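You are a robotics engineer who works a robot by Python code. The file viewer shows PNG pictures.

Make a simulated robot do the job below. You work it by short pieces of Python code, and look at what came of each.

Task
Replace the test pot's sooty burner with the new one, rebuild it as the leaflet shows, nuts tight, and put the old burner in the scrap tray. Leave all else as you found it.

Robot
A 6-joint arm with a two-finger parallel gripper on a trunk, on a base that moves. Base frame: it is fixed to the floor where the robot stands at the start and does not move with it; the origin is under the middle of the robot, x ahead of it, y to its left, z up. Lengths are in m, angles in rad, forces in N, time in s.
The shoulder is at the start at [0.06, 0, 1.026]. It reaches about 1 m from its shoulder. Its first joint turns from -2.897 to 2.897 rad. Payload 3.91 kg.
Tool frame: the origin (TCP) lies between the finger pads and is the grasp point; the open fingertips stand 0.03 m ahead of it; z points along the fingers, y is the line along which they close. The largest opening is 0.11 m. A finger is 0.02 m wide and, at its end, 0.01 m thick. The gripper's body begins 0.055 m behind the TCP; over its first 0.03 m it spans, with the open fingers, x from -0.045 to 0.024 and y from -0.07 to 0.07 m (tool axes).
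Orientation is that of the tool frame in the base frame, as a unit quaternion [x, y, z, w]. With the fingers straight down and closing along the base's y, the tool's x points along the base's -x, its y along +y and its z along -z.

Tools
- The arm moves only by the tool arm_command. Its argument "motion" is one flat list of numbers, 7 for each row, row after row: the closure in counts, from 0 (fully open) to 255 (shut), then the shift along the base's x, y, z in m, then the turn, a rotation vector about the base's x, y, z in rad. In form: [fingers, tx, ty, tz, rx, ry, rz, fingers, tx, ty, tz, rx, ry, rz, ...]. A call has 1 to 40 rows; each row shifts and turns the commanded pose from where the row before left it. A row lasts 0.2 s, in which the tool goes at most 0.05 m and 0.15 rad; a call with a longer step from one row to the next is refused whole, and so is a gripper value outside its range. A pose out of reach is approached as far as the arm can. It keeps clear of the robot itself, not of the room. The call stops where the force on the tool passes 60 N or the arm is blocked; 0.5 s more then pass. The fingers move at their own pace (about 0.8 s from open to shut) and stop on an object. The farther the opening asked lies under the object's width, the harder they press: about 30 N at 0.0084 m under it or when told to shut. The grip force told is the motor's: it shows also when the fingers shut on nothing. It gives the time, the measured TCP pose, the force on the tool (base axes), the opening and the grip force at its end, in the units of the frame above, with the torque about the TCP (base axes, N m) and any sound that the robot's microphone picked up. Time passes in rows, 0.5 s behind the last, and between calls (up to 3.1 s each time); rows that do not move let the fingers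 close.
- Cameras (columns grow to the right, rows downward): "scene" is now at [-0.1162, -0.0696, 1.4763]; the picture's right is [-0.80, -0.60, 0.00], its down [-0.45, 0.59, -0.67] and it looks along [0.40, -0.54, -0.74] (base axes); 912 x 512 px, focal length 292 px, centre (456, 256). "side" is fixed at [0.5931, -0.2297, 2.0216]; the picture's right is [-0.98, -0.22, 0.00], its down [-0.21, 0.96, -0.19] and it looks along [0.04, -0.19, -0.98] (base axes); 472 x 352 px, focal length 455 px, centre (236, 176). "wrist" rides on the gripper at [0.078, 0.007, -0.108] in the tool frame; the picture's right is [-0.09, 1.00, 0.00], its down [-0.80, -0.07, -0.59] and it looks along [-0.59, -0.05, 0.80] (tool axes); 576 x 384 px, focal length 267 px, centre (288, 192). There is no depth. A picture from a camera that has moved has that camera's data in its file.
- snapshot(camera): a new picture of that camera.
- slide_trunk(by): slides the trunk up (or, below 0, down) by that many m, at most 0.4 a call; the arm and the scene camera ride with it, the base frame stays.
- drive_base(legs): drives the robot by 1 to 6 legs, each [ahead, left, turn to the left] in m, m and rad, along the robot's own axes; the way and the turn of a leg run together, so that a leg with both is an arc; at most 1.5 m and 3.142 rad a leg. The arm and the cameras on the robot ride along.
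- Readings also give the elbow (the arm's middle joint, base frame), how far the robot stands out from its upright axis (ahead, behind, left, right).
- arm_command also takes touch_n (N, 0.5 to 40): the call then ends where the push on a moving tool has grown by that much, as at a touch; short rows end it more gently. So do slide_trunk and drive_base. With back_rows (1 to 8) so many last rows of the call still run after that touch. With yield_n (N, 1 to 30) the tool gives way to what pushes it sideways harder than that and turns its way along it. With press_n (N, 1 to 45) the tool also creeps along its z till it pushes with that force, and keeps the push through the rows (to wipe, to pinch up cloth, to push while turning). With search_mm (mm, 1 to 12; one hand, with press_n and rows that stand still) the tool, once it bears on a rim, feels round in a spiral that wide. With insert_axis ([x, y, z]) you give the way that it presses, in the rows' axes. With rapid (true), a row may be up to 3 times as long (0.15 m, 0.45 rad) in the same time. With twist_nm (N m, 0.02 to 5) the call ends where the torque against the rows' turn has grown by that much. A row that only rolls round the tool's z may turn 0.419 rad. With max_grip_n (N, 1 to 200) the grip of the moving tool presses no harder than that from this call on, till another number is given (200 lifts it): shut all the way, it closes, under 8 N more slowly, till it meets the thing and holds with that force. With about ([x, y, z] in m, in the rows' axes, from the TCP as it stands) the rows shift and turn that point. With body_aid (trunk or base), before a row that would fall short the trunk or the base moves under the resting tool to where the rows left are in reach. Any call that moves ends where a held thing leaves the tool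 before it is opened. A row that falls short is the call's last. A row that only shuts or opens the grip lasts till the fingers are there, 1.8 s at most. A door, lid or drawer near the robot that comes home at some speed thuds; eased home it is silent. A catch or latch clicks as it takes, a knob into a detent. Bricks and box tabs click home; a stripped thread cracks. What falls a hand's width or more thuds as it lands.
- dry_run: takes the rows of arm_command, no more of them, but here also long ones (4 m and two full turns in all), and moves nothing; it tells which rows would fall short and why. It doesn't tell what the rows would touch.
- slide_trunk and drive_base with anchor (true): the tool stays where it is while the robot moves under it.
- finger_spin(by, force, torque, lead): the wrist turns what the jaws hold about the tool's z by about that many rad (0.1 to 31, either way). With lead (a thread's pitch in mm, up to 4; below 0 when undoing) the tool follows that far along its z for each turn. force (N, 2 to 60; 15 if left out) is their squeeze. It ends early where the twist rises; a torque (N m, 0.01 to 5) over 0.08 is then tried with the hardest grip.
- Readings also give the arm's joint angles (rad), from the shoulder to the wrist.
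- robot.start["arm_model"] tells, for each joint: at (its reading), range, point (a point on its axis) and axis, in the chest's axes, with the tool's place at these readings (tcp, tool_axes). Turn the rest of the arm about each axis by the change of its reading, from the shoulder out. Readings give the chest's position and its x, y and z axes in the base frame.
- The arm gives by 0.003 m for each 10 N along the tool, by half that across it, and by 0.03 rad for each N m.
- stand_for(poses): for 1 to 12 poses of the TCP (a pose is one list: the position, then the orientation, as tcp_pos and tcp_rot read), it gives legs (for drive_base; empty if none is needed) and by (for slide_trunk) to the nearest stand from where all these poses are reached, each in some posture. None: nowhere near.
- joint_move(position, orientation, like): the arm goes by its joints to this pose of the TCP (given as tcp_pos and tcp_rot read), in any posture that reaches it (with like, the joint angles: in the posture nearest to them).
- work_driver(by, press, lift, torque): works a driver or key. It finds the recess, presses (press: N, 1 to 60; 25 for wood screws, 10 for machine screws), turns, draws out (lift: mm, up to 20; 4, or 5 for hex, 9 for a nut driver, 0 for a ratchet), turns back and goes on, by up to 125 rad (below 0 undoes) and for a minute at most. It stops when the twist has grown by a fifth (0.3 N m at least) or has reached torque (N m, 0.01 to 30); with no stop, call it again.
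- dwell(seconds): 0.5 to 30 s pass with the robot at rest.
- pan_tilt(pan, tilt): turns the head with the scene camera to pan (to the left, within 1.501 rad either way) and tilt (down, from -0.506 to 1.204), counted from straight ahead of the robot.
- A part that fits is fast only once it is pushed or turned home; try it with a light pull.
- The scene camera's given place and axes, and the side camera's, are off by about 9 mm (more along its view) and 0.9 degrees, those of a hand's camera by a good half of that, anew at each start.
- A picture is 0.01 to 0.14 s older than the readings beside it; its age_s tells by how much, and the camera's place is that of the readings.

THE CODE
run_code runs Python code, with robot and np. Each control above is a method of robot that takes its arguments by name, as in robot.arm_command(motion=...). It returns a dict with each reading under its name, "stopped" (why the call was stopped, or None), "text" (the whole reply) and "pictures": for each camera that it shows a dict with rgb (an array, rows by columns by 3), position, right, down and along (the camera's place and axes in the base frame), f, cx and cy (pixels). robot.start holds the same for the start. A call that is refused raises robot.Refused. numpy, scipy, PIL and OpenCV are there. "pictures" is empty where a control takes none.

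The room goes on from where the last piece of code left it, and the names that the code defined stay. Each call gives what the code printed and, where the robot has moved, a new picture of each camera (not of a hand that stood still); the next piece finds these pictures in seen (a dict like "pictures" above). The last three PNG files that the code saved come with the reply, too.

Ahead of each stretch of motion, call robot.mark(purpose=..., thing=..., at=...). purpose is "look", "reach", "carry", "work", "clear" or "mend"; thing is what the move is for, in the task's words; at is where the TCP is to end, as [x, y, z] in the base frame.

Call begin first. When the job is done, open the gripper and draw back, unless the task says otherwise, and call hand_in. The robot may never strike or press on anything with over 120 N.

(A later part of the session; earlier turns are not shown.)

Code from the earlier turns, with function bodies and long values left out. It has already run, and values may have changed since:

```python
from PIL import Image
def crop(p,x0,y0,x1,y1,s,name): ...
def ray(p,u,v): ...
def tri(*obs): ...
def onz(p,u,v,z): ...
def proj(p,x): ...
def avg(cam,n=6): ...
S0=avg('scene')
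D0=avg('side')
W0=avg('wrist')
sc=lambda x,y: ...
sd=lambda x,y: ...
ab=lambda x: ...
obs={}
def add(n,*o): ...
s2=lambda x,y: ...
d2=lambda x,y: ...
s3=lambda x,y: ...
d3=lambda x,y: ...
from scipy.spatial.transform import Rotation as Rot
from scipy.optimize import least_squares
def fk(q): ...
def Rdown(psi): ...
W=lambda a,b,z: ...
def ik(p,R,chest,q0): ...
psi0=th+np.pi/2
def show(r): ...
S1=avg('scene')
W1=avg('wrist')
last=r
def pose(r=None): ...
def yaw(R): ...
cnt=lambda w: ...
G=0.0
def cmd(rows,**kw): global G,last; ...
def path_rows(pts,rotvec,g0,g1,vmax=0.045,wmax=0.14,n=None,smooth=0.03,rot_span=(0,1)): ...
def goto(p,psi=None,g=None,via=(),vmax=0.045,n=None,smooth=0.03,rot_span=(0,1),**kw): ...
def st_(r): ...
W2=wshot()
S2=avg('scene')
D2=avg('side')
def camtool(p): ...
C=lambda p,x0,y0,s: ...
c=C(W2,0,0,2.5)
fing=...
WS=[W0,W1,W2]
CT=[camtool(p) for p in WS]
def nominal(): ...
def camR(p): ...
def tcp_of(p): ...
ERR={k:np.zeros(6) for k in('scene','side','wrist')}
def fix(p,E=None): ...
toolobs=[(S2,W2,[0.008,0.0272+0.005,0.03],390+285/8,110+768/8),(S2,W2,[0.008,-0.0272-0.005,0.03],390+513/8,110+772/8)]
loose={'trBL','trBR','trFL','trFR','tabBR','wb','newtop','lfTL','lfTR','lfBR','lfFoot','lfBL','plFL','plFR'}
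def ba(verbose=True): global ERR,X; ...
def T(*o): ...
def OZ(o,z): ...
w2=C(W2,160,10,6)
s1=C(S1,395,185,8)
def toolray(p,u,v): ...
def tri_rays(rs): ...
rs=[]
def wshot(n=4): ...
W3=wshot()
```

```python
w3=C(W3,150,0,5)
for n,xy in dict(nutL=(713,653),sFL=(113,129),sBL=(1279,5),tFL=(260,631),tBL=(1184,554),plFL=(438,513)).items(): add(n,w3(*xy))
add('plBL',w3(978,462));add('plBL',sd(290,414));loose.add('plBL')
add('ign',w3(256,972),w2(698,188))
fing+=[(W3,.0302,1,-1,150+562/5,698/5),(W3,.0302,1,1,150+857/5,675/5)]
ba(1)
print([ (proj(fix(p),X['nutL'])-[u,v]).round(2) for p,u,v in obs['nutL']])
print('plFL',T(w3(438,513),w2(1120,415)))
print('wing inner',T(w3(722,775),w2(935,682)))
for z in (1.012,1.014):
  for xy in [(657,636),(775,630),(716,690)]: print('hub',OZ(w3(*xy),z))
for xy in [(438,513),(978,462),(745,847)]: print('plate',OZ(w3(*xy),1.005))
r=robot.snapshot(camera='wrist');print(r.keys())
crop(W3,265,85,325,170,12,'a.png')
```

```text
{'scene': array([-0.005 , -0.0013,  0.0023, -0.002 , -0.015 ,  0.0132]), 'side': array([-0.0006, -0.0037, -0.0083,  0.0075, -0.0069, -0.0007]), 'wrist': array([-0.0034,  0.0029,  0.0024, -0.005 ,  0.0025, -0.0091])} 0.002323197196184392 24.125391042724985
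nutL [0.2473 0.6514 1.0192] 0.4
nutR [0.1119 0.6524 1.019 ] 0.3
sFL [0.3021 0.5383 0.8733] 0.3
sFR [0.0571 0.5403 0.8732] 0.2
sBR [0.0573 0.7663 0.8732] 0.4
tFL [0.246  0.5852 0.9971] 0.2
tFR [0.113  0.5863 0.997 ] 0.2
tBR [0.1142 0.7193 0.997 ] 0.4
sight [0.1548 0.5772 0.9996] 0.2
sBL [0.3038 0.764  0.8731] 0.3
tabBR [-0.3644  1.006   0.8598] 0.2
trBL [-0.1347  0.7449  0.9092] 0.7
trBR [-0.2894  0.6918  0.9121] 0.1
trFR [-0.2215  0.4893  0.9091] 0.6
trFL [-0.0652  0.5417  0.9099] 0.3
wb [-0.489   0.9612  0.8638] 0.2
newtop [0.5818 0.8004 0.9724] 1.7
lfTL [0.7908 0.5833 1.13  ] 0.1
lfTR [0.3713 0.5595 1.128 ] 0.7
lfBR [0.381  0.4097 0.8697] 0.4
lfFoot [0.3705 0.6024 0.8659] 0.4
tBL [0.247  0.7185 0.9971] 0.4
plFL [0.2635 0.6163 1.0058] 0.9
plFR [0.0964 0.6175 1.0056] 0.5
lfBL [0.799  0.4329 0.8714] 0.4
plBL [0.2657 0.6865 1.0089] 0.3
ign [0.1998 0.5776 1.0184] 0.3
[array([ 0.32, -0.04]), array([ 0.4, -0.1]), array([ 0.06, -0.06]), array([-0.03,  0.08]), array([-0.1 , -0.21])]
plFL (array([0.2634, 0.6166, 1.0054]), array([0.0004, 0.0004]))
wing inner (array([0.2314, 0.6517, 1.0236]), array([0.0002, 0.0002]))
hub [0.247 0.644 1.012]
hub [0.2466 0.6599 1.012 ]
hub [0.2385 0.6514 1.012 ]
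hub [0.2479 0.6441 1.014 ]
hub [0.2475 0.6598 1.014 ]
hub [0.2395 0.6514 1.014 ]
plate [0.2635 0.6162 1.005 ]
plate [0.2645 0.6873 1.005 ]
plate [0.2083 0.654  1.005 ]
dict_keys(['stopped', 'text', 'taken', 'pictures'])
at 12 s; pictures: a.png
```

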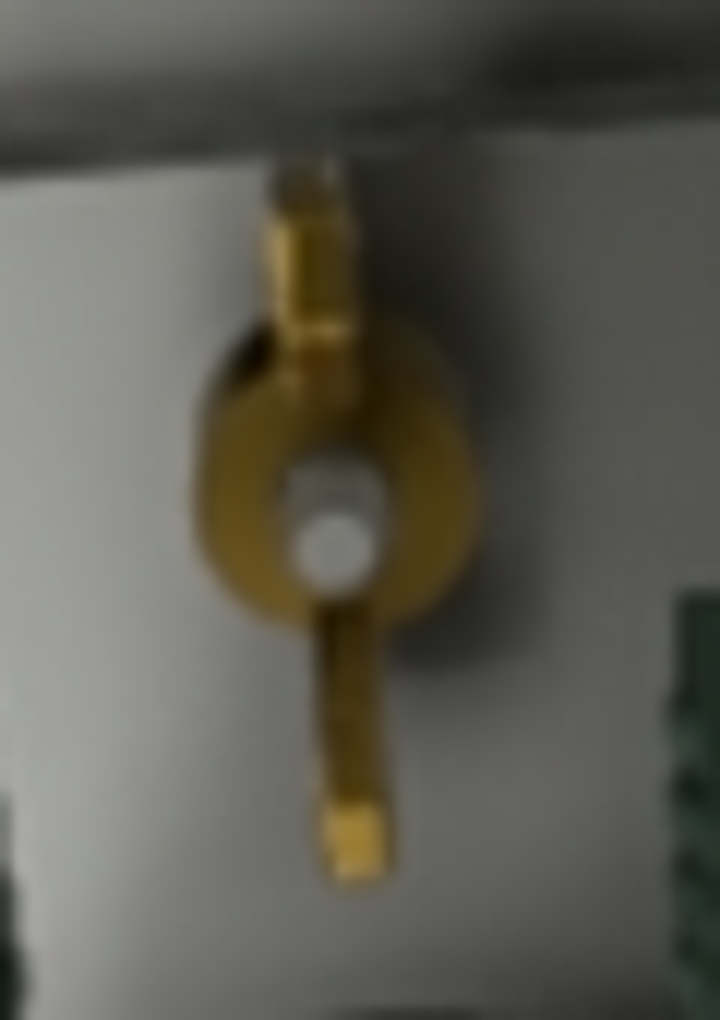

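```python
def rel(d,dpsi=0,g=None,n=None,vmax=0.045,wmax=0.14,**kw):
    rows=path_rows([np.zeros(3),W(*d)+1e-9],np.array([0,0,dpsi]),G,G if g is None else g,vmax=vmax,n=n,wmax=wmax)
    r=cmd(rows,**kw);st_(r);return r
def here():
    p=robot.snapshot(camera='wrist')['pictures']['wrist'];p['tp'],p['tR']=pose();CT.append(camtool(p));t,R=tcp_of(p)
    return ab(t),(yaw(R)-psi0+np.pi)%(2*np.pi)-np.pi,R
h,_,_=here();print(h)
rel(np.array([.2473,.6514,1.042])-h,g=cnt(0.026),vmax=.015)
h,_,_=here();print(h)
rel([.2473-h[0],.6514-h[1],1.031-h[2]],vmax=.0015,touch_n=2.5)
print(last['text']);print(here()[:2])
```

```text
[0.245  0.6512 1.0752]
t 13.0 stop None ab [0.2505 0.6515 1.0399] dpsi -1.572 zax [-0.0025  0.0013] F [-0.3, -0.8, 0.4] T [-0.01, 0.03, 0.02] w 0.0246 0.1 j7 1.559 trunk 0.014
[0.2504 0.6507 1.0412]
t 15.2 stop stopped in row 9: the force on the tool changed by as much as was asked; the commanded pose now lies on the row's line, as far along as the tool got ab [0.2487 0.6529 1.0354] dpsi -1.572 zax [-0.0025  0.0013] F [0.8, 0.3, -0.3] T [0.0, 0.03, 0.0] w 0.0246 0.2 j7 1.553 trunk 0.014
time: 15.2
tcp_pos: [0.5789, -0.3912, 1.0354]
tcp_rot: [0.954, 0.301, -0.001, -0.001]
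ft_force: [0.8, 0.3, -0.3]
wrist_torque: [0.0, 0.03, 0.0]
grip_width: 0.0246
gripper_force: 0.2
joint angles: [0.984, 0.721, 0.0, 1.381, -0.005, 1.038, 1.553]
elbow: [0.4737, -0.119, 1.4699]
joints allow a turn about the tool's z of: [1.396, -4.538]
trunk travel left (down, up): [-0.526, 0.014]
robot x, y, heading: [0.2726, 0.0904, 0.003]
stands out: [0.41, 0.28, 0.28, 0.54]
chest position: [0.2763, 0.0866, 1.1106]
chest axes: [[1.0, 0.0048, -0.0005], [-0.0048, 1.0, 0.0017], [0.0005, -0.0017, 1.0]]
head pan, tilt: [-0.925, 0.834]
stopped in row 9: the force on the tool changed by as much as was asked; the commanded pose now lies on the row's line, as far along as the tool got
(array([0.2481, 0.6532, 1.0352]), np.float64(-1.5724980944047795))
at 15 s; pictures: scene, wrist, side
```

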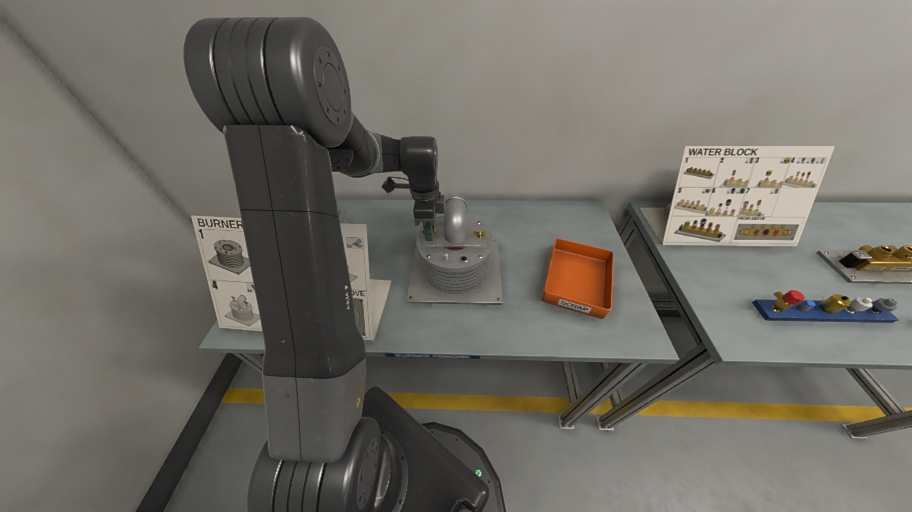

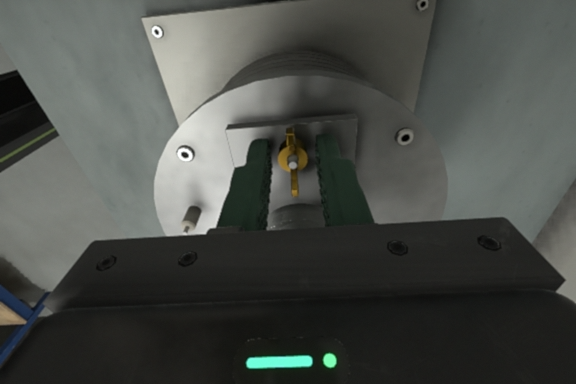

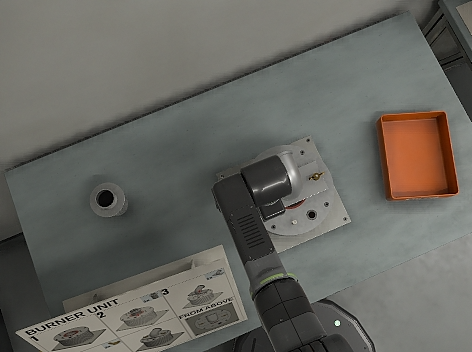

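```python
W4=wshot();crop(W4,140,0,440,240,5,'a.png')
def blob(p,u,v,r=3,dark=True,it=3):
    g=p['rgb'].mean(2)
    for i in range(it):
        yy,xx=np.mgrid[:g.shape[0],:g.shape[1]];m=(xx+.5-u)**2+(yy+.5-v)**2<=r*r
        val=-g[m] if dark else g[m];w=np.clip(val-(val.max()+val.min())/2,0,None)
        u=((xx[m]+.5)*w).sum()/w.sum();v=((yy[m]+.5)*w).sum()/w.sum()
    return (p,u,v)
for n in ['sFL','sBL','tFL','tBL','nutL']:
    uv=proj(fix(W4),X[n]);b=blob(W4,*uv,r=4.5,dark=n!='nutL');print(n,uv,b[1:])
```

```text
tcp by cam [0.2482 0.6532 1.0352] dpsi -1.5725 [-0.0027 -0.0004]
sFL [156.1056  33.7305] (np.float64(156.71843821949346), np.float64(32.08566768994628))
sBL [420.5748   6.1138] (np.float64(423.07604646758), np.float64(4.35952395984595))
tFL [184.0341 156.4827] (np.float64(184.95651901341597), np.float64(155.04106288846302))
tBL [403.0376 139.7085] (np.float64(405.5437272384779), np.float64(138.0923898028381))
nutL [290.2936 166.3093] (np.float64(292.5143895564456), np.float64(165.5179795282599))
at 15 s; pictures: a.png
```

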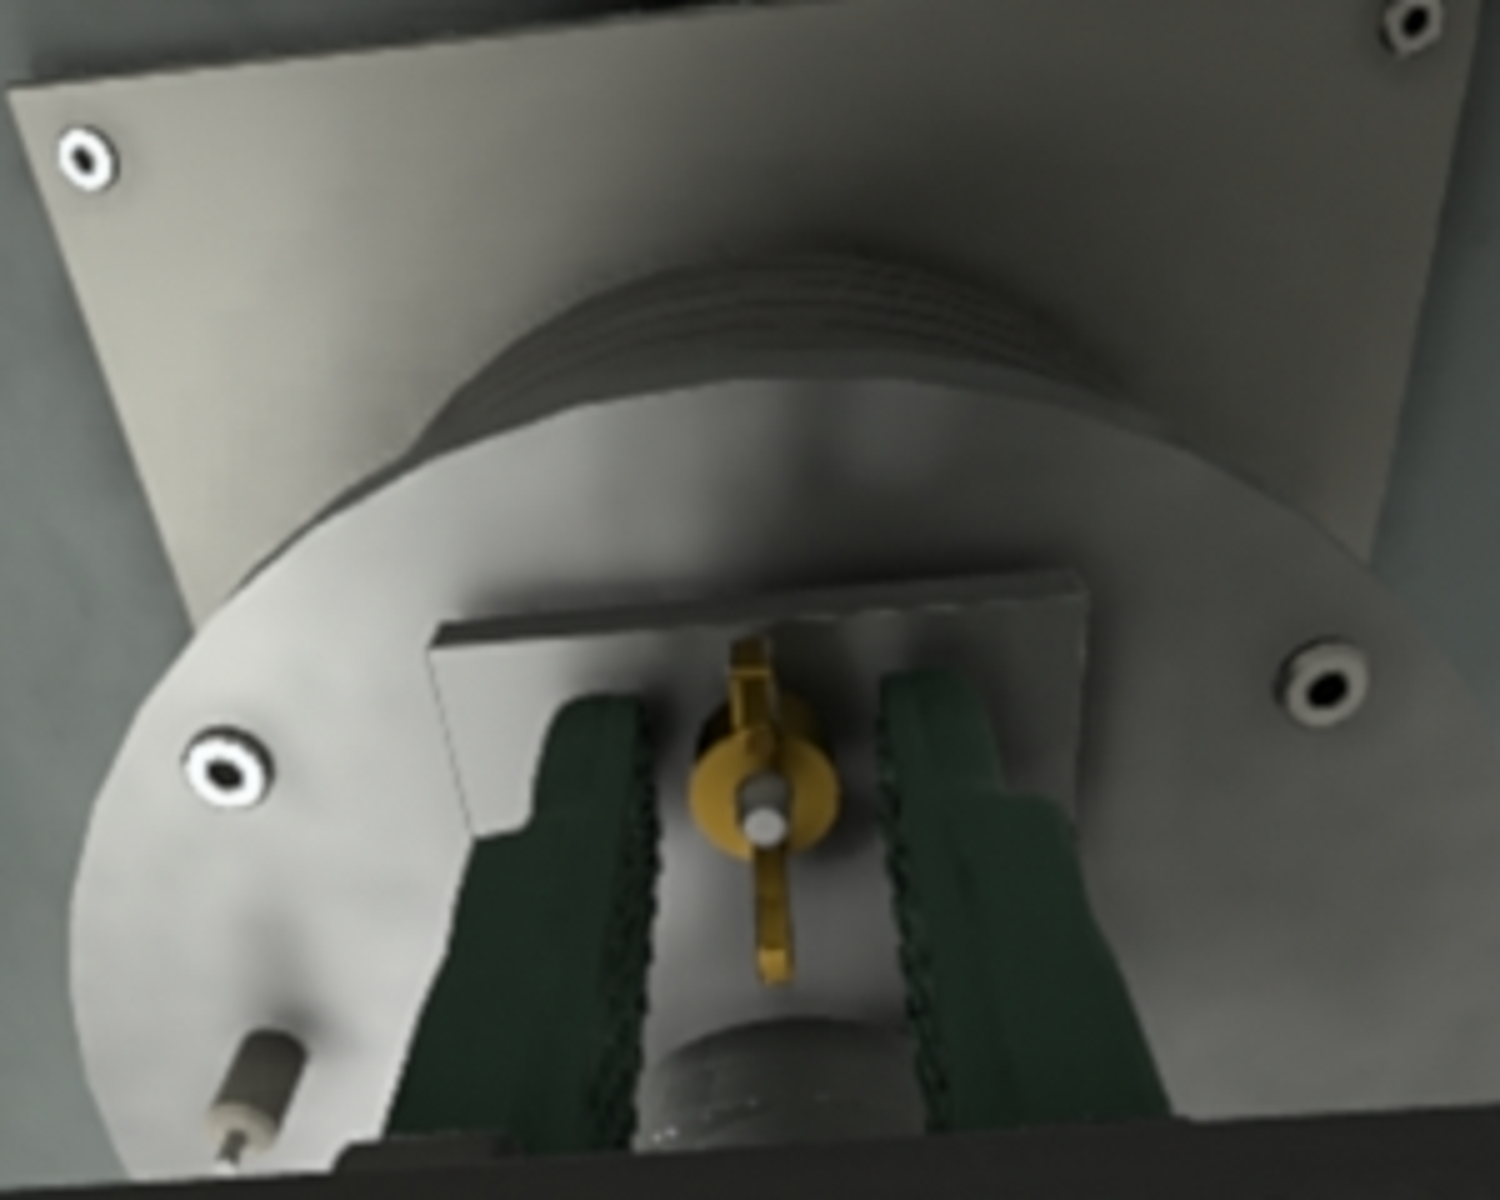

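```python
w4=C(W4,140,0,5)
for n,xy in dict(nutL=(764,827),sFL=(84,160),sBL=(1415,21),tFL=(225,774),tBL=(1327,690),plFL=(428,648),plBL=(1088,594),ign=(228,1165)).items(): add(n,w4(*xy))
TN,RN=nominal()
def camin(e=None):
    e=ERR['wrist'] if e is None else e
    return TN+RN@e[:3],RN@Rot.from_rotvec(e[3:]).as_matrix()
def toolpose(p,d=None):
    if '_t' not in p:
        R=camR(p)@RN.T;p['_t']=(np.array(p['position'])-R@TN,R)
    d=p.get('d',np.zeros(6)) if d is None else d
    return p['_t'][0]+d[:3],Rot.from_rotvec(d[3:]).as_matrix()@p['_t'][1]
def fix(p,E=None,d=None):
    e=(E or ERR)[p['cam']];d=p.get('d',np.zeros(6)) if d is None else d
    if p['cam']=='wrist':
        t,R=toolpose(p,d);tc,Rc=camin(e);pos=t+R@tc;R2=R@Rc
    else:
        R=p.setdefault('_R',camR(p));pos=np.array(p['position'])+R@e[:3]+d[:3];R2=Rot.from_rotvec(d[3:]).as_matrix()@R@Rot.from_rotvec(e[3:]).as_matrix()
    return dict(position=pos,right=R2[:,0],down=R2[:,1],along=R2[:,2],f=p['f'],cx=p['cx'],cy=p['cy'])
def toolcam(e=None):
    tc,Rc=camin(e);return dict(position=tc,right=Rc[:,0],down=Rc[:,1],along=Rc[:,2],f=W0['f'],cx=W0['cx'],cy=W0['cy'])
SIG=np.array([.001,.001,.001,.002,.002,.002])
def ba(verbose=1):
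    global ERR,X
    names=[n for n in obs if len(obs[n])>=2]
    pics=list({id(o[0]):o[0] for n in names for o in obs[n] if o[0]['cam']!='side'}.values());k0=19+3*len(names)
    x0=np.r_[ERR['scene'],ERR['side'],ERR['wrist'],0,np.concatenate([tri(*[(fix(p),u,v) for p,u,v in obs[n]])[0] for n in names]),np.concatenate([p.get('d',np.zeros(6)) for p in pics])]
    def res(x,rep=False):
        E=dict(scene=x[:6],side=x[6:12],wrist=x[12:18]);out=[]
        cache={id(p):fix(p,E,x[k0+6*i:k0+6*i+6]) for i,p in enumerate(pics)}
        def F(p):
            if id(p) not in cache: cache[id(p)]=fix(p,E)
            return cache[id(p)]
        out+=list((x[k0:].reshape(-1,6)/SIG).ravel())
        for k,s in(('scene',1),('side',1),('wrist',.55)): out+=list(E[k]/(s*np.array([.005,.005,.009,.01,.01,.01])))
        out.append(x[18]/.001)
        for i,n in enumerate(names):
            rr=[]
            for p,u,v in obs[n]:
                e=proj(F(p),x[19+3*i:22+3*i])-[u,v];rr.append(e);out+=list(e/(1. if n in loose else .25))
            if rep: print(n,ab(x[19+3*i:22+3*i]),np.abs(rr).max().round(2))
        tcam=toolcam(E['wrist'])
        for p,w,sx,sy,u,v in fing:
            e=proj(tcam,np.array([sx*.01,sy*(w+x[18])/2,.03]))-[u,v];out+=list(e/.8)
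            if rep>1: print('f',e)
        for p,wp,loc,u,v in toolobs:
            t,R=toolpose(wp);e=proj(F(p),t+R@np.array(loc))-[u,v];out+=list(e/1.5)
        g=lambda n:x[19+3*names.index(n):22+3*names.index(n)]
        for grp in (['nutL','nutR'],['tFL','tFR','tBL','tBR'],['sFL','sFR','sBL','sBR'],['plFL','plFR','plBL']):
            zs=np.array([g(n)[2] for n in grp]);out+=list((zs-zs.mean())/.0002)
        i4=[id(p) for p in pics].index(id(W4));out.append((toolpose(W4,x[k0+6*i4:k0+6*i4+6])[0][2]-.0303-g('plFL')[2])/.0006)
        return np.array(out)
    s=least_squares(res,x0,loss='soft_l1',f_scale=2,x_scale=.001)
    ERR=dict(scene=s.x[:6],side=s.x[6:12],wrist=s.x[12:18]);X={n:s.x[19+3*i:22+3*i] for i,n in enumerate(names)}
    for i,p in enumerate(pics):
        p['d']=s.x[k0+6*i:k0+6*i+6]
        if p['cam']=='wrist' and verbose: t,R=toolpose(p);print('tool',ab(t),R[:2,2],p['d'])
    print(ERR['wrist'],s.x[18],s.cost)
    if verbose: res(s.x,verbose)
ba(2)
t,R=toolpose(W4);print('nut in tool',R.T@(X['nutL']-t))
```

```text
tool [0.2091 0.6195 1.1697] [-0.0001  0.0039] [-0.0002  0.0002  0.0001  0.0003  0.0002 -0.0005]
tool [0.2455 0.6518 1.0749] [ 0.0025 -0.0005] [ 0.0006 -0.0003 -0.      0.     -0.0005 -0.0002]
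tool [0.2475 0.6525 1.0348] [-0.0035 -0.0008] [-0.001   0.0001 -0.0004 -0.0004  0.0008  0.0007]
tool [0.4417 0.2499 1.1216] [-0.0021 -0.0011] [ 0.0002 -0.      0.0002 -0.0003 -0.0003  0.0011]
tool [0.7204 0.3351 1.2048] [-0.0035 -0.001 ] [ 0.     -0.0001  0.     -0.0001 -0.     -0.    ]
[-0.0032  0.0021  0.0033 -0.0071  0.0013 -0.007 ] 0.0018316784979411009 37.53003398359894
nutL [0.2472 0.6521 1.0181] 0.43
nutR [0.1118 0.6524 1.018 ] 0.17
sFL [0.3022 0.539  0.8721] 0.14
sFR [0.0569 0.5407 0.8721] 0.2
sBR [0.0569 0.767  0.8721] 0.31
tFL [0.2462 0.5856 0.9957] 0.18
tFR [0.113  0.5862 0.9957] 0.15
tBR [0.114  0.7198 0.9958] 0.25
sight [0.1549 0.5772 0.9988] 0.25
sBL [0.3035 0.765  0.8721] 0.2
tabBR [-0.3649  1.0056  0.8611] 0.18
trBL [-0.1351  0.7445  0.9088] 0.9
trBR [-0.2894  0.6914  0.9128] 0.01
trFR [-0.2214  0.4892  0.9095] 0.73
trFL [-0.0653  0.5418  0.9097] 0.43
wb [-0.4891  0.9604  0.8655] 0.2
newtop [0.5822 0.8021 0.971 ] 1.72
lfTL [0.7927 0.5846 1.1269] 0.05
lfTR [0.3717 0.5598 1.1265] 0.66
lfBR [0.3814 0.4106 0.8677] 0.44
lfFoot [0.3709 0.6034 0.8637] 0.43
tBL [0.2468 0.7191 0.9957] 0.38
plFL [0.2639 0.6168 1.0044] 1.02
plFR [0.0963 0.6175 1.0044] 0.57
lfBL [0.8005 0.4343 0.8676] 0.21
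plBL [0.2647 0.688  1.0044] 0.53
ign [0.1998 0.5778 1.0169] 0.26
f [-0.0056 -0.672 ]
f [0.7747 0.9453]
f [ 0.1258 -0.5479]
f [-1.0578  1.3883]
f [-0.7654 -0.357 ]
f [-0.1162  0.6883]
f [ 0.3724 -0.0481]
f [0.4395 0.3143]
f [ 0.6233 -0.7482]
f [-0.5864 -0.4076]
nut in tool [-0.0002 -0.0004  0.0167]
at 15 s; pictures: none, as the robot has not moved
```

```python
robot.mark(purpose='work',thing='left wing nut',at=list(map(float,W(.2472,.6521,1.05))))
r=cmd([np.r_[255,W(-.0002,-.0003,.001),0,0,0],[255,0,0,0,0,0,0],[255,0,0,0,0,0,0]]);st_(r)
r=cmd([[255,0,0,0,0,0,.08]]*5,twist_nm=1.5);st_(r)
W5=wshot();crop(W5,230,100,360,230,8,'a.png')
```

```text
t 15.9 stop None ab [0.2484 0.6528 1.0357] dpsi -1.572 zax [-0.005   0.0026] F [-0.6, 0.9, 0.8] T [0.02, 0.03, 0.01] w 0.0148 29.9 j7 1.553 trunk 0.014
t 17.3 stop None ab [0.2485 0.653  1.0358] dpsi -1.173 zax [-0.0045 -0.0002] F [2.3, -1.2, -0.3] T [-0.02, -0.01, -0.05] w 0.0148 30.7 j7 1.154 trunk 0.014
tcp by cam [0.248  0.6527 1.0363] dpsi -1.1725 [-0.0046 -0.0001]
at 17 s; pictures: scene, wrist, side, a.png
```

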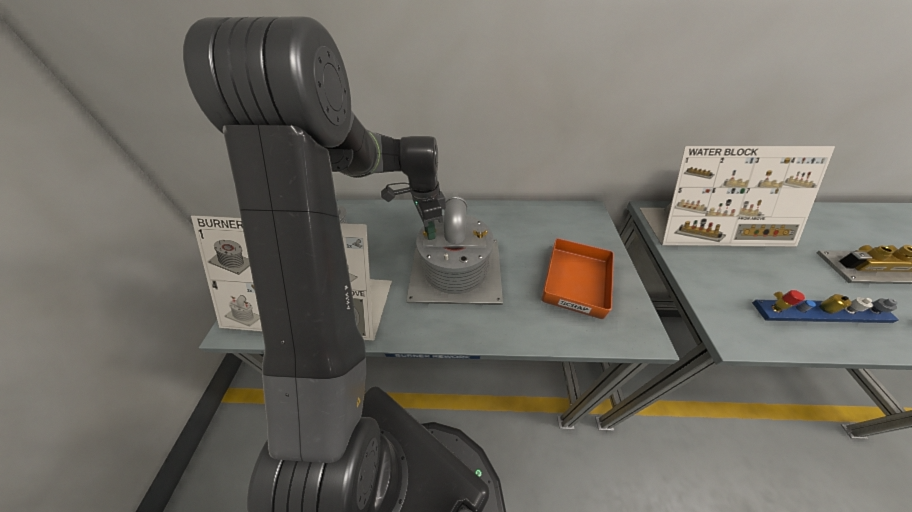

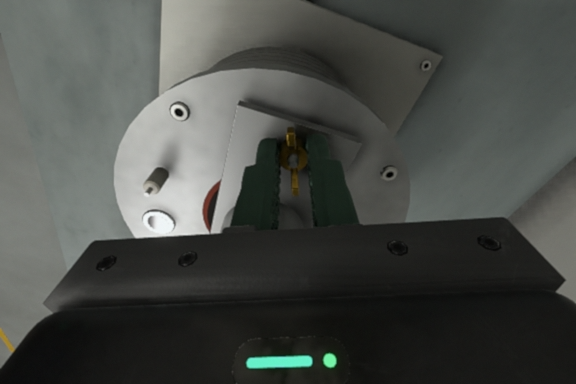

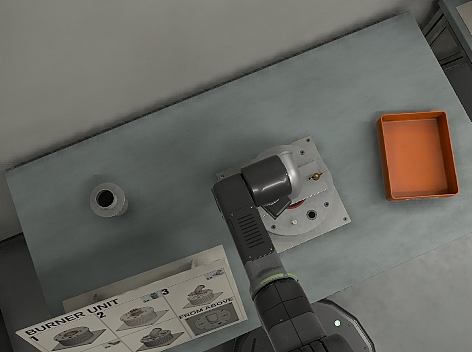

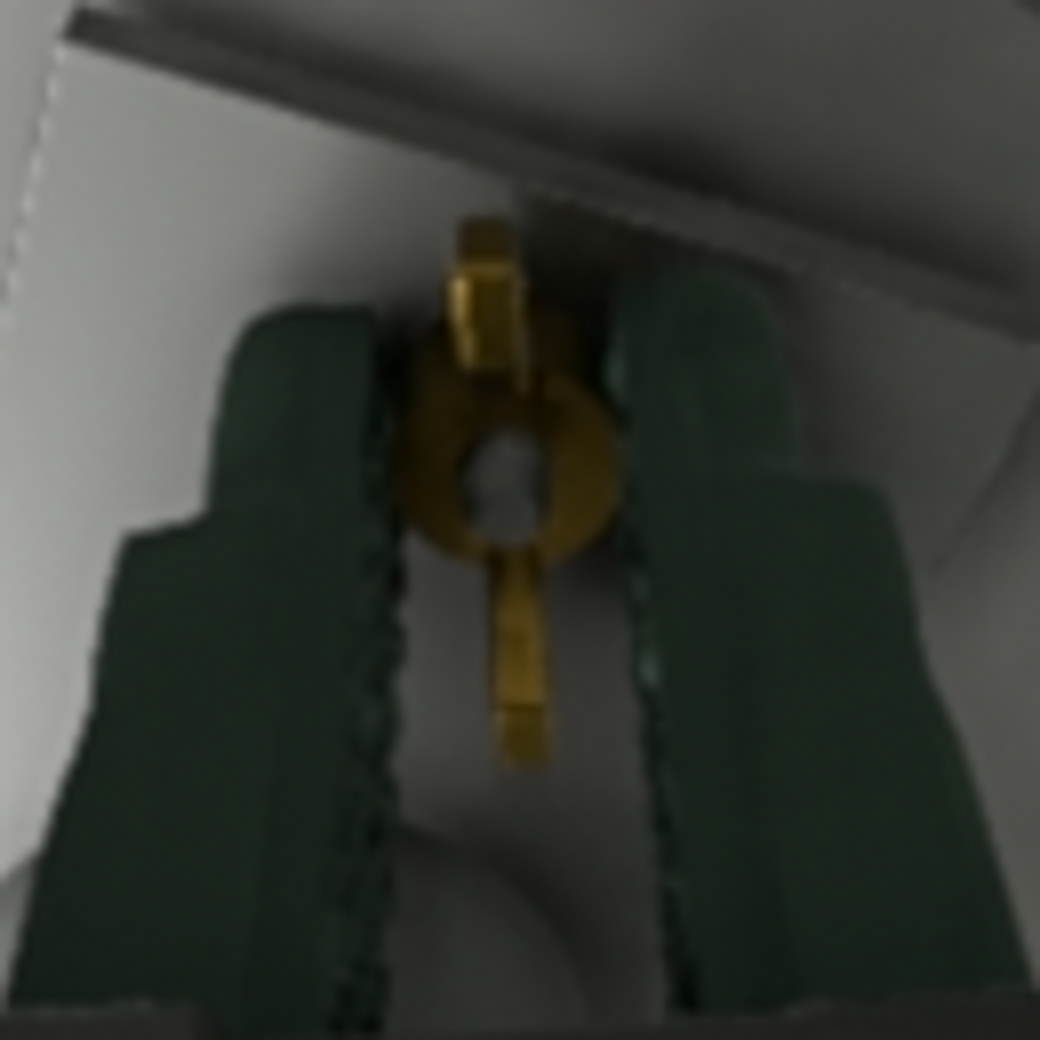

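```python
def turn_rows(ang,dz,g,wmax=.4):
    n=2
    while True:
        w=np.minimum(1,np.minimum(np.arange(n)+1,n-np.arange(n))/2.0);w/=w.sum()
        if w.max()*abs(ang)<=wmax: break
        n+=1
    return [[g,0,0,dz*k,0,0,ang*k] for k in w]
try:
    r=cmd(turn_rows(np.pi-.4,.0005,255,.25),twist_nm=0.5);st_(r)
except robot.Refused as e: print(e)
W6=wshot();crop(W6,230,100,360,230,8,'a.png')
```

```text
t 20.3 stop None ab [0.248  0.6521 1.0352] dpsi 1.572 zax [0.0032 0.0031] F [3.5, -0.5, 2.1] T [0.1, -0.12, -0.03] w 0.0148 30.0 j7 -1.597 trunk 0.014
tcp by cam [0.2481 0.6532 1.0356] dpsi 1.5721 [0.0029 0.0013]
at 20 s; pictures: scene, wrist, side, a.png
```

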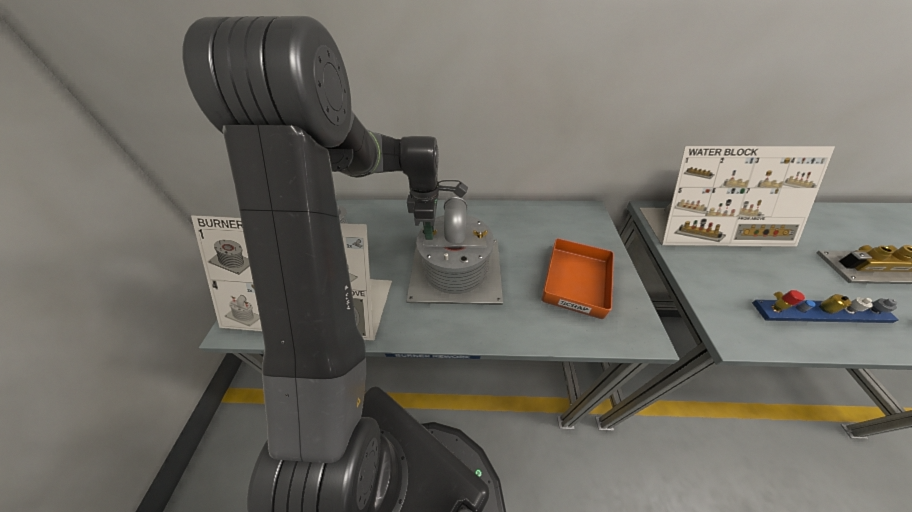

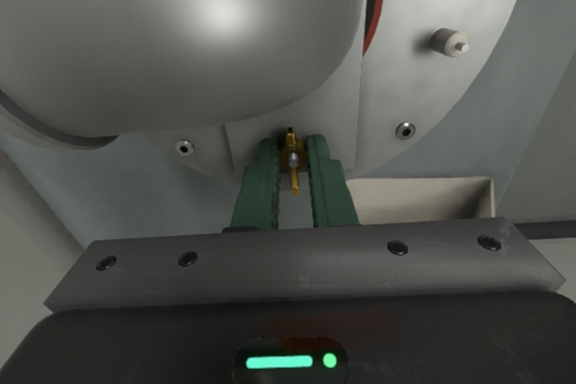

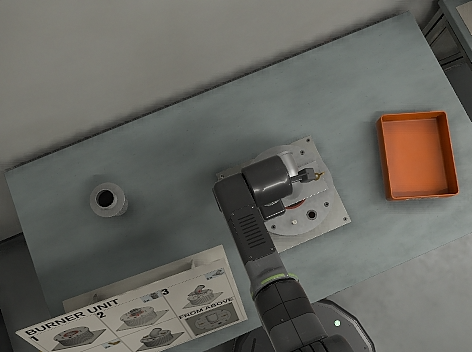

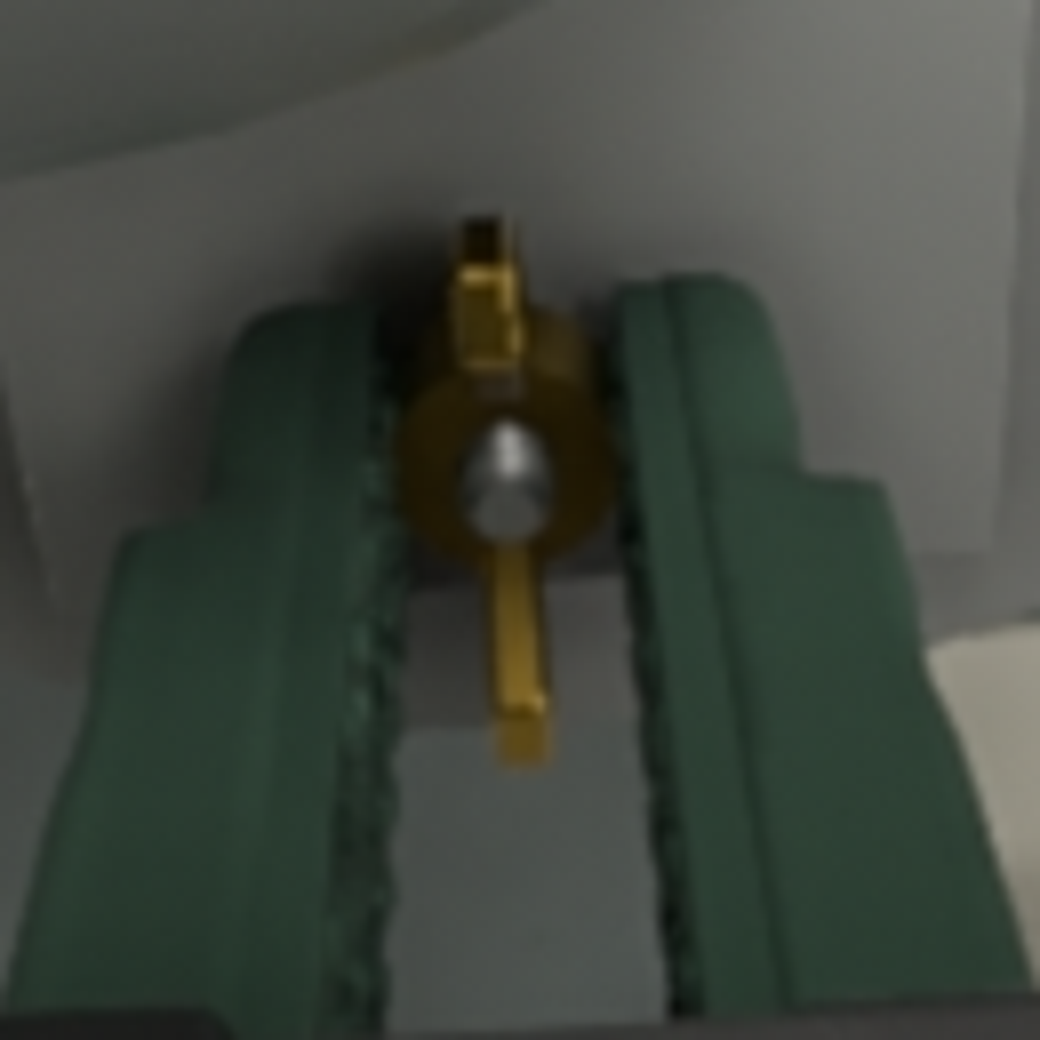

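```python
GO=cnt(.0435);print(GO)
r=cmd([[GO,0,0,0,0,0,0]]+turn_rows(-np.pi/2,0,GO,.3),twist_nm=.2);st_(r)
W7=wshot();crop(W7,180,90,400,235,6,'a.png')
```

```text
154.0
t 22.7 stop None ab [0.2468 0.6531 1.0356] dpsi -0.002 zax [0.0027 0.0008] F [0.0, 0.1, 1.0] T [-0.03, -0.01, -0.02] w 0.0434 0.0 j7 -0.021 trunk 0.014
tcp by cam [0.2462 0.6531 1.0347] dpsi -0.0060 [0.0011 0.0022]
at 23 s; pictures: scene, wrist, side, a.png
```

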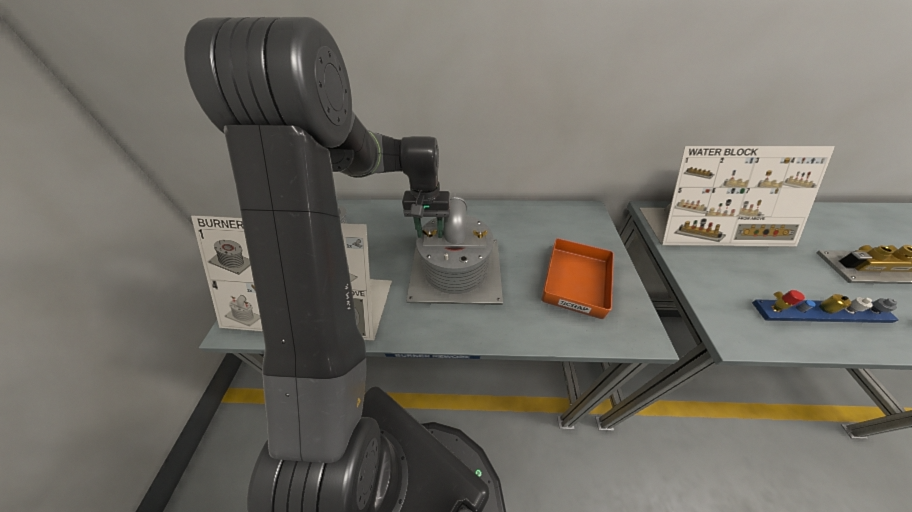

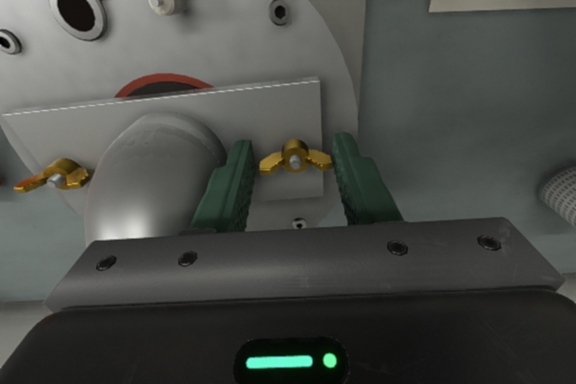

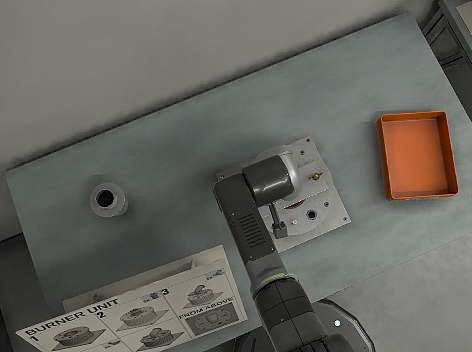

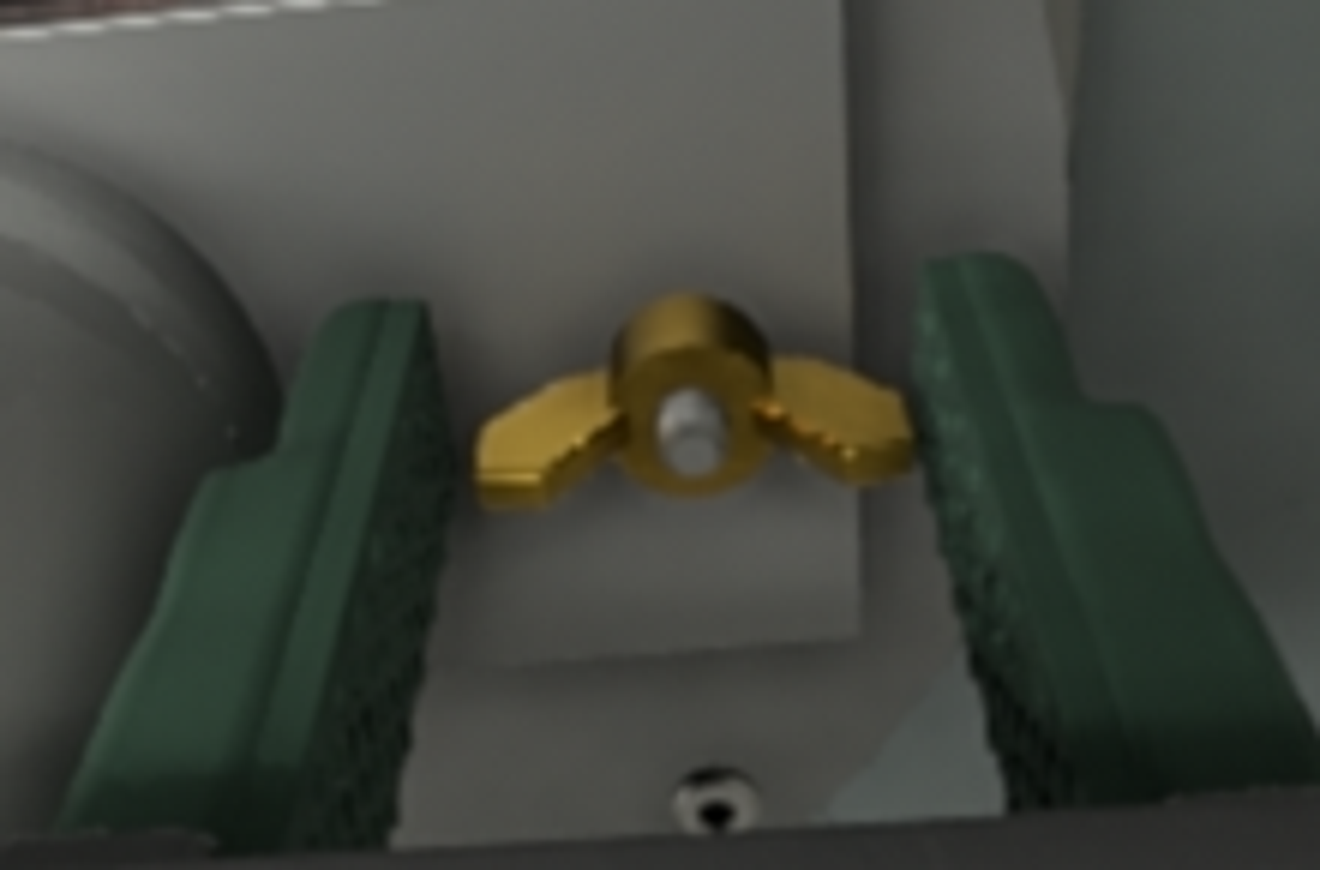

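```python
def autoadd(p,names,r=4):
    for n in names:
        uv=proj(fix(p),X[n]);b=blob(p,*uv,r=r,dark=True);print(n,(np.array(b[1:])-uv).round(1),end='; ');add(n,b)
    print()
autoadd(W5,['tFL','tBL','sBL']);autoadd(W6,['tFL','tBL']);autoadd(W7,['tFL','tFR'],5)
w7=C(W7,180,90,6);w6=C(W6,230,100,8);w5=C(W5,230,100,8)
add('tBL',w7(716,813));add('nutL',w7(693,450),w6(507,514),w5(509,516));add('plBL',w7(860,637))
ba(1)
def intool(p,x):
    t,R=toolpose(p);return R.T@(x-t)
for p in (W4,W5,W6,W7): print(intool(p,X['nutL']))
# hub top centre height before / after half a turn
def zon(o,ax):
    oo,d=ray(fix(o[0]),o[1],o[2]);s=((ax-oo)[:2]@d[:2])/(d[:2]@d[:2]);return (oo+s*d)[2]
print('hub top',zon(w4(765,796),X['nutL']),zon(w7(692,421),X['nutL']))
```

```text
tFL [-0.8 -0.1]; tBL [1.2 0.4]; sBL [ 1.3 -0.3]; 
tFL [-1. -1.]; tBL [-1.9 -0.7]; 
tFL [-2.2  0. ]; tFR [-1.3  1.2]; 
tool [0.2093 0.6196 1.17  ] [-0.0003  0.0037] [0.     0.0002 0.0005 0.     0.0004 0.0005]
tool [0.2454 0.6521 1.0753] [ 0.0022 -0.0006] [ 0.0007 -0.0005  0.0003  0.     -0.0002 -0.0004]
tool [0.2473 0.6527 1.0352] [-0.0035 -0.0006] [-0.001  -0.0001 -0.     -0.0002  0.0008  0.0004]
tool [0.2465 0.6533 1.0346] [0.0003 0.0031] [ 0.0006  0.0003 -0.0002  0.0007  0.0004 -0.0001]
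tool [0.2485 0.6526 1.0357] [0.0035 0.0012] [-0.0002  0.0008 -0.      0.0001 -0.0006 -0.0007]
tool [0.2471 0.6526 1.0354] [-0.0042 -0.0006] [-0.0007 -0.0004 -0.0011 -0.0005 -0.0004  0.0002]
tool [0.4417 0.2501 1.1216] [-0.0022 -0.001 ] [ 0.0003 -0.0002  0.0002 -0.0002 -0.0001  0.0012]
tool [0.7204 0.335  1.2048] [-0.0036 -0.0009] [ 0.     -0.0001  0.     -0.0001 -0.     -0.    ]
[-0.003   0.0021  0.0033 -0.0075  0.0002 -0.0073] 0.0018378462924921403 54.613073811708496
nutL [0.2477 0.6524 1.0197] 0.99
nutR [0.1121 0.6523 1.0195] 0.33
sFL [0.3021 0.5392 0.8727] 0.14
sFR [0.0568 0.541  0.8728] 0.2
sBR [0.0569 0.7673 0.8728] 0.32
tFL [0.2459 0.5857 0.996 ] 0.29
tFR [0.113  0.5866 0.996 ] 0.17
tBR [0.1141 0.7202 0.996 ] 0.25
sight [0.1549 0.5775 0.9994] 0.23
sBL [0.3032 0.7649 0.8728] 0.2
tabBR [-0.3646  1.0059  0.8623] 0.22
trBL [-0.135   0.7449  0.9098] 0.87
trBR [-0.2894  0.6919  0.9138] 0.01
trFR [-0.2215  0.4896  0.9102] 0.73
trFL [-0.0654  0.5422  0.9104] 0.43
wb [-0.4888  0.9609  0.8667] 0.16
newtop [0.5821 0.8021 0.9711] 1.61
lfTL [0.7925 0.5843 1.1273] 0.13
lfTR [0.3717 0.5598 1.127 ] 0.61
lfBR [0.3812 0.4107 0.8681] 0.44
lfFoot [0.3706 0.6035 0.8642] 0.44
tBL [0.2466 0.7193 0.996 ] 0.44
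plFL [0.2637 0.617  1.0045] 0.96
plFR [0.0961 0.6179 1.0044] 0.63
lfBL [0.8004 0.4344 0.8678] 0.17
plBL [0.2642 0.688  1.0044] 1.66
ign [0.1998 0.578  1.0175] 0.22
[ 0.0005 -0.0002  0.0155]
[0.0007 0.0001 0.0157]
[0.0008 0.0002 0.016 ]
[0.0008 0.0012 0.0149]
hub top 1.013465639630083 1.0146392788778054
at 23 s; pictures: none, as the robot has not moved
```

```python
def grip_row(g,d=(0,0,0)): return np.r_[g,W(*d),0,0,0]
def undo_stroke(back,dzb,dz,dxy=(0,0),first=False):
    rows=[] if first else [grip_row(GO)]
    rows+=[grip_row(GO,(*dxy,dzb))] if (dxy!=(0,0)) else []
    rows+=turn_rows(-back,0 if dxy!=(0,0) else dzb,GO)+[grip_row(GO),grip_row(255)]+turn_rows(np.pi,dz,255)
    r=cmd(rows);st_(r);return r
ims=[]
def strip(ps,name,box=(255,110,335,210),s=5):
    ims=[Image.fromarray(np.clip(p['rgb'],0,255).astype('uint8')).crop(box).resize(((box[2]-box[0])*s,(box[3]-box[1])*s),Image.BICUBIC) for p in ps]
    Image.fromarray(np.hstack([np.asarray(i) for i in ims])).save(name)
r=undo_stroke(np.pi/2,.0008,.0017,dxy=(.0006,-.0002),first=True);ims.append(wshot(2))
for i in range(2):
    if r['stopped'] or r['ft_force'][2]>-1.5: break
    r=undo_stroke(np.pi,-.0012,.0017);ims.append(wshot(2))
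strip([W6]+ims,'a.png')
```

```text
t 27.1 stop None ab [0.2471 0.6529 1.0367] dpsi 1.576 zax [-0.0025  0.0013] F [-0.1, -3.1, -0.7] T [-0.03, 0.02, -0.03] w 0.0147 29.6 j7 -1.599 trunk 0.014
tcp by cam [0.2477 0.6525 1.0373] dpsi 1.5757 [0.0004 0.0022]
at 27 s; pictures: scene, wrist, side, a.png
```

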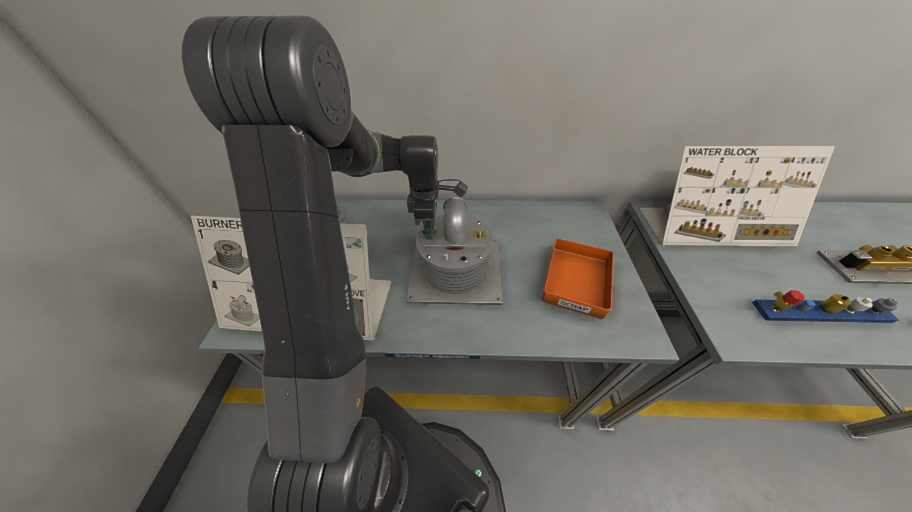

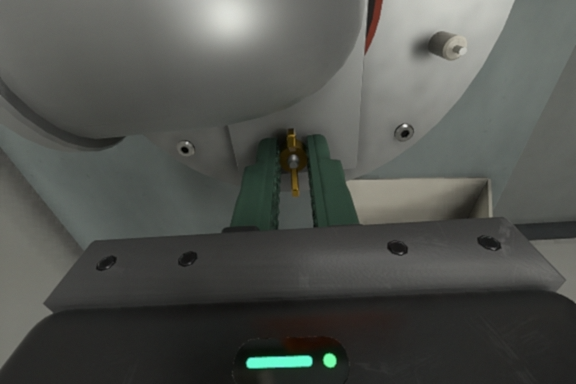

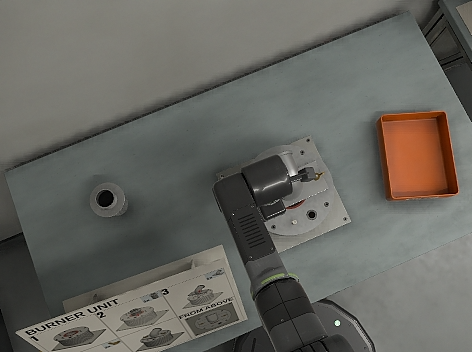

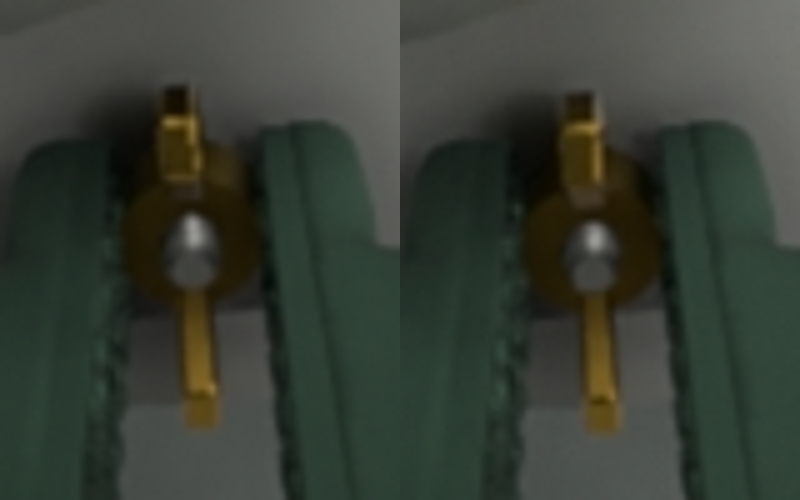

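```python
nL=2
for i in range(3):
    r=undo_stroke(np.pi,-.0012,.0022);ims.append(wshot(2));nL+=1
    if r['stopped']: break
strip(ims,'a.png')
```

```text
t 32.8 stop None ab [0.2488 0.6522 1.0379] dpsi 1.569 zax [0.0057 0.0018] F [2.6, -2.1, -5.0] T [-0.07, -0.13, -0.06] w 0.0147 29.5 j7 -1.597 trunk 0.014
tcp by cam [0.2488 0.6527 1.0379] dpsi 1.5709 [0.0064 0.0015]
t 39.3 stop None ab [0.248  0.6537 1.0397] dpsi 1.569 zax [ 0.0063 -0.0001] F [-0.5, 0.0, -2.3] T [-0.13, -0.01, -0.02] w 0.0147 30.6 j7 -1.597 trunk 0.014
tcp by cam [0.2473 0.6528 1.0397] dpsi 1.5696 [0.0049 0.0031]
t 45.0 stop None ab [0.2485 0.6525 1.0395] dpsi 1.572 zax [0.0057 0.0018] F [1.0, 0.2, -5.5] T [-0.04, -0.06, -0.03] w 0.0147 30.5 j7 -1.597 trunk 0.014
tcp by cam [0.248  0.6523 1.0399] dpsi 1.5706 [0.0021 0.0024]
at 45 s; pictures: scene, wrist, side, a.png
```

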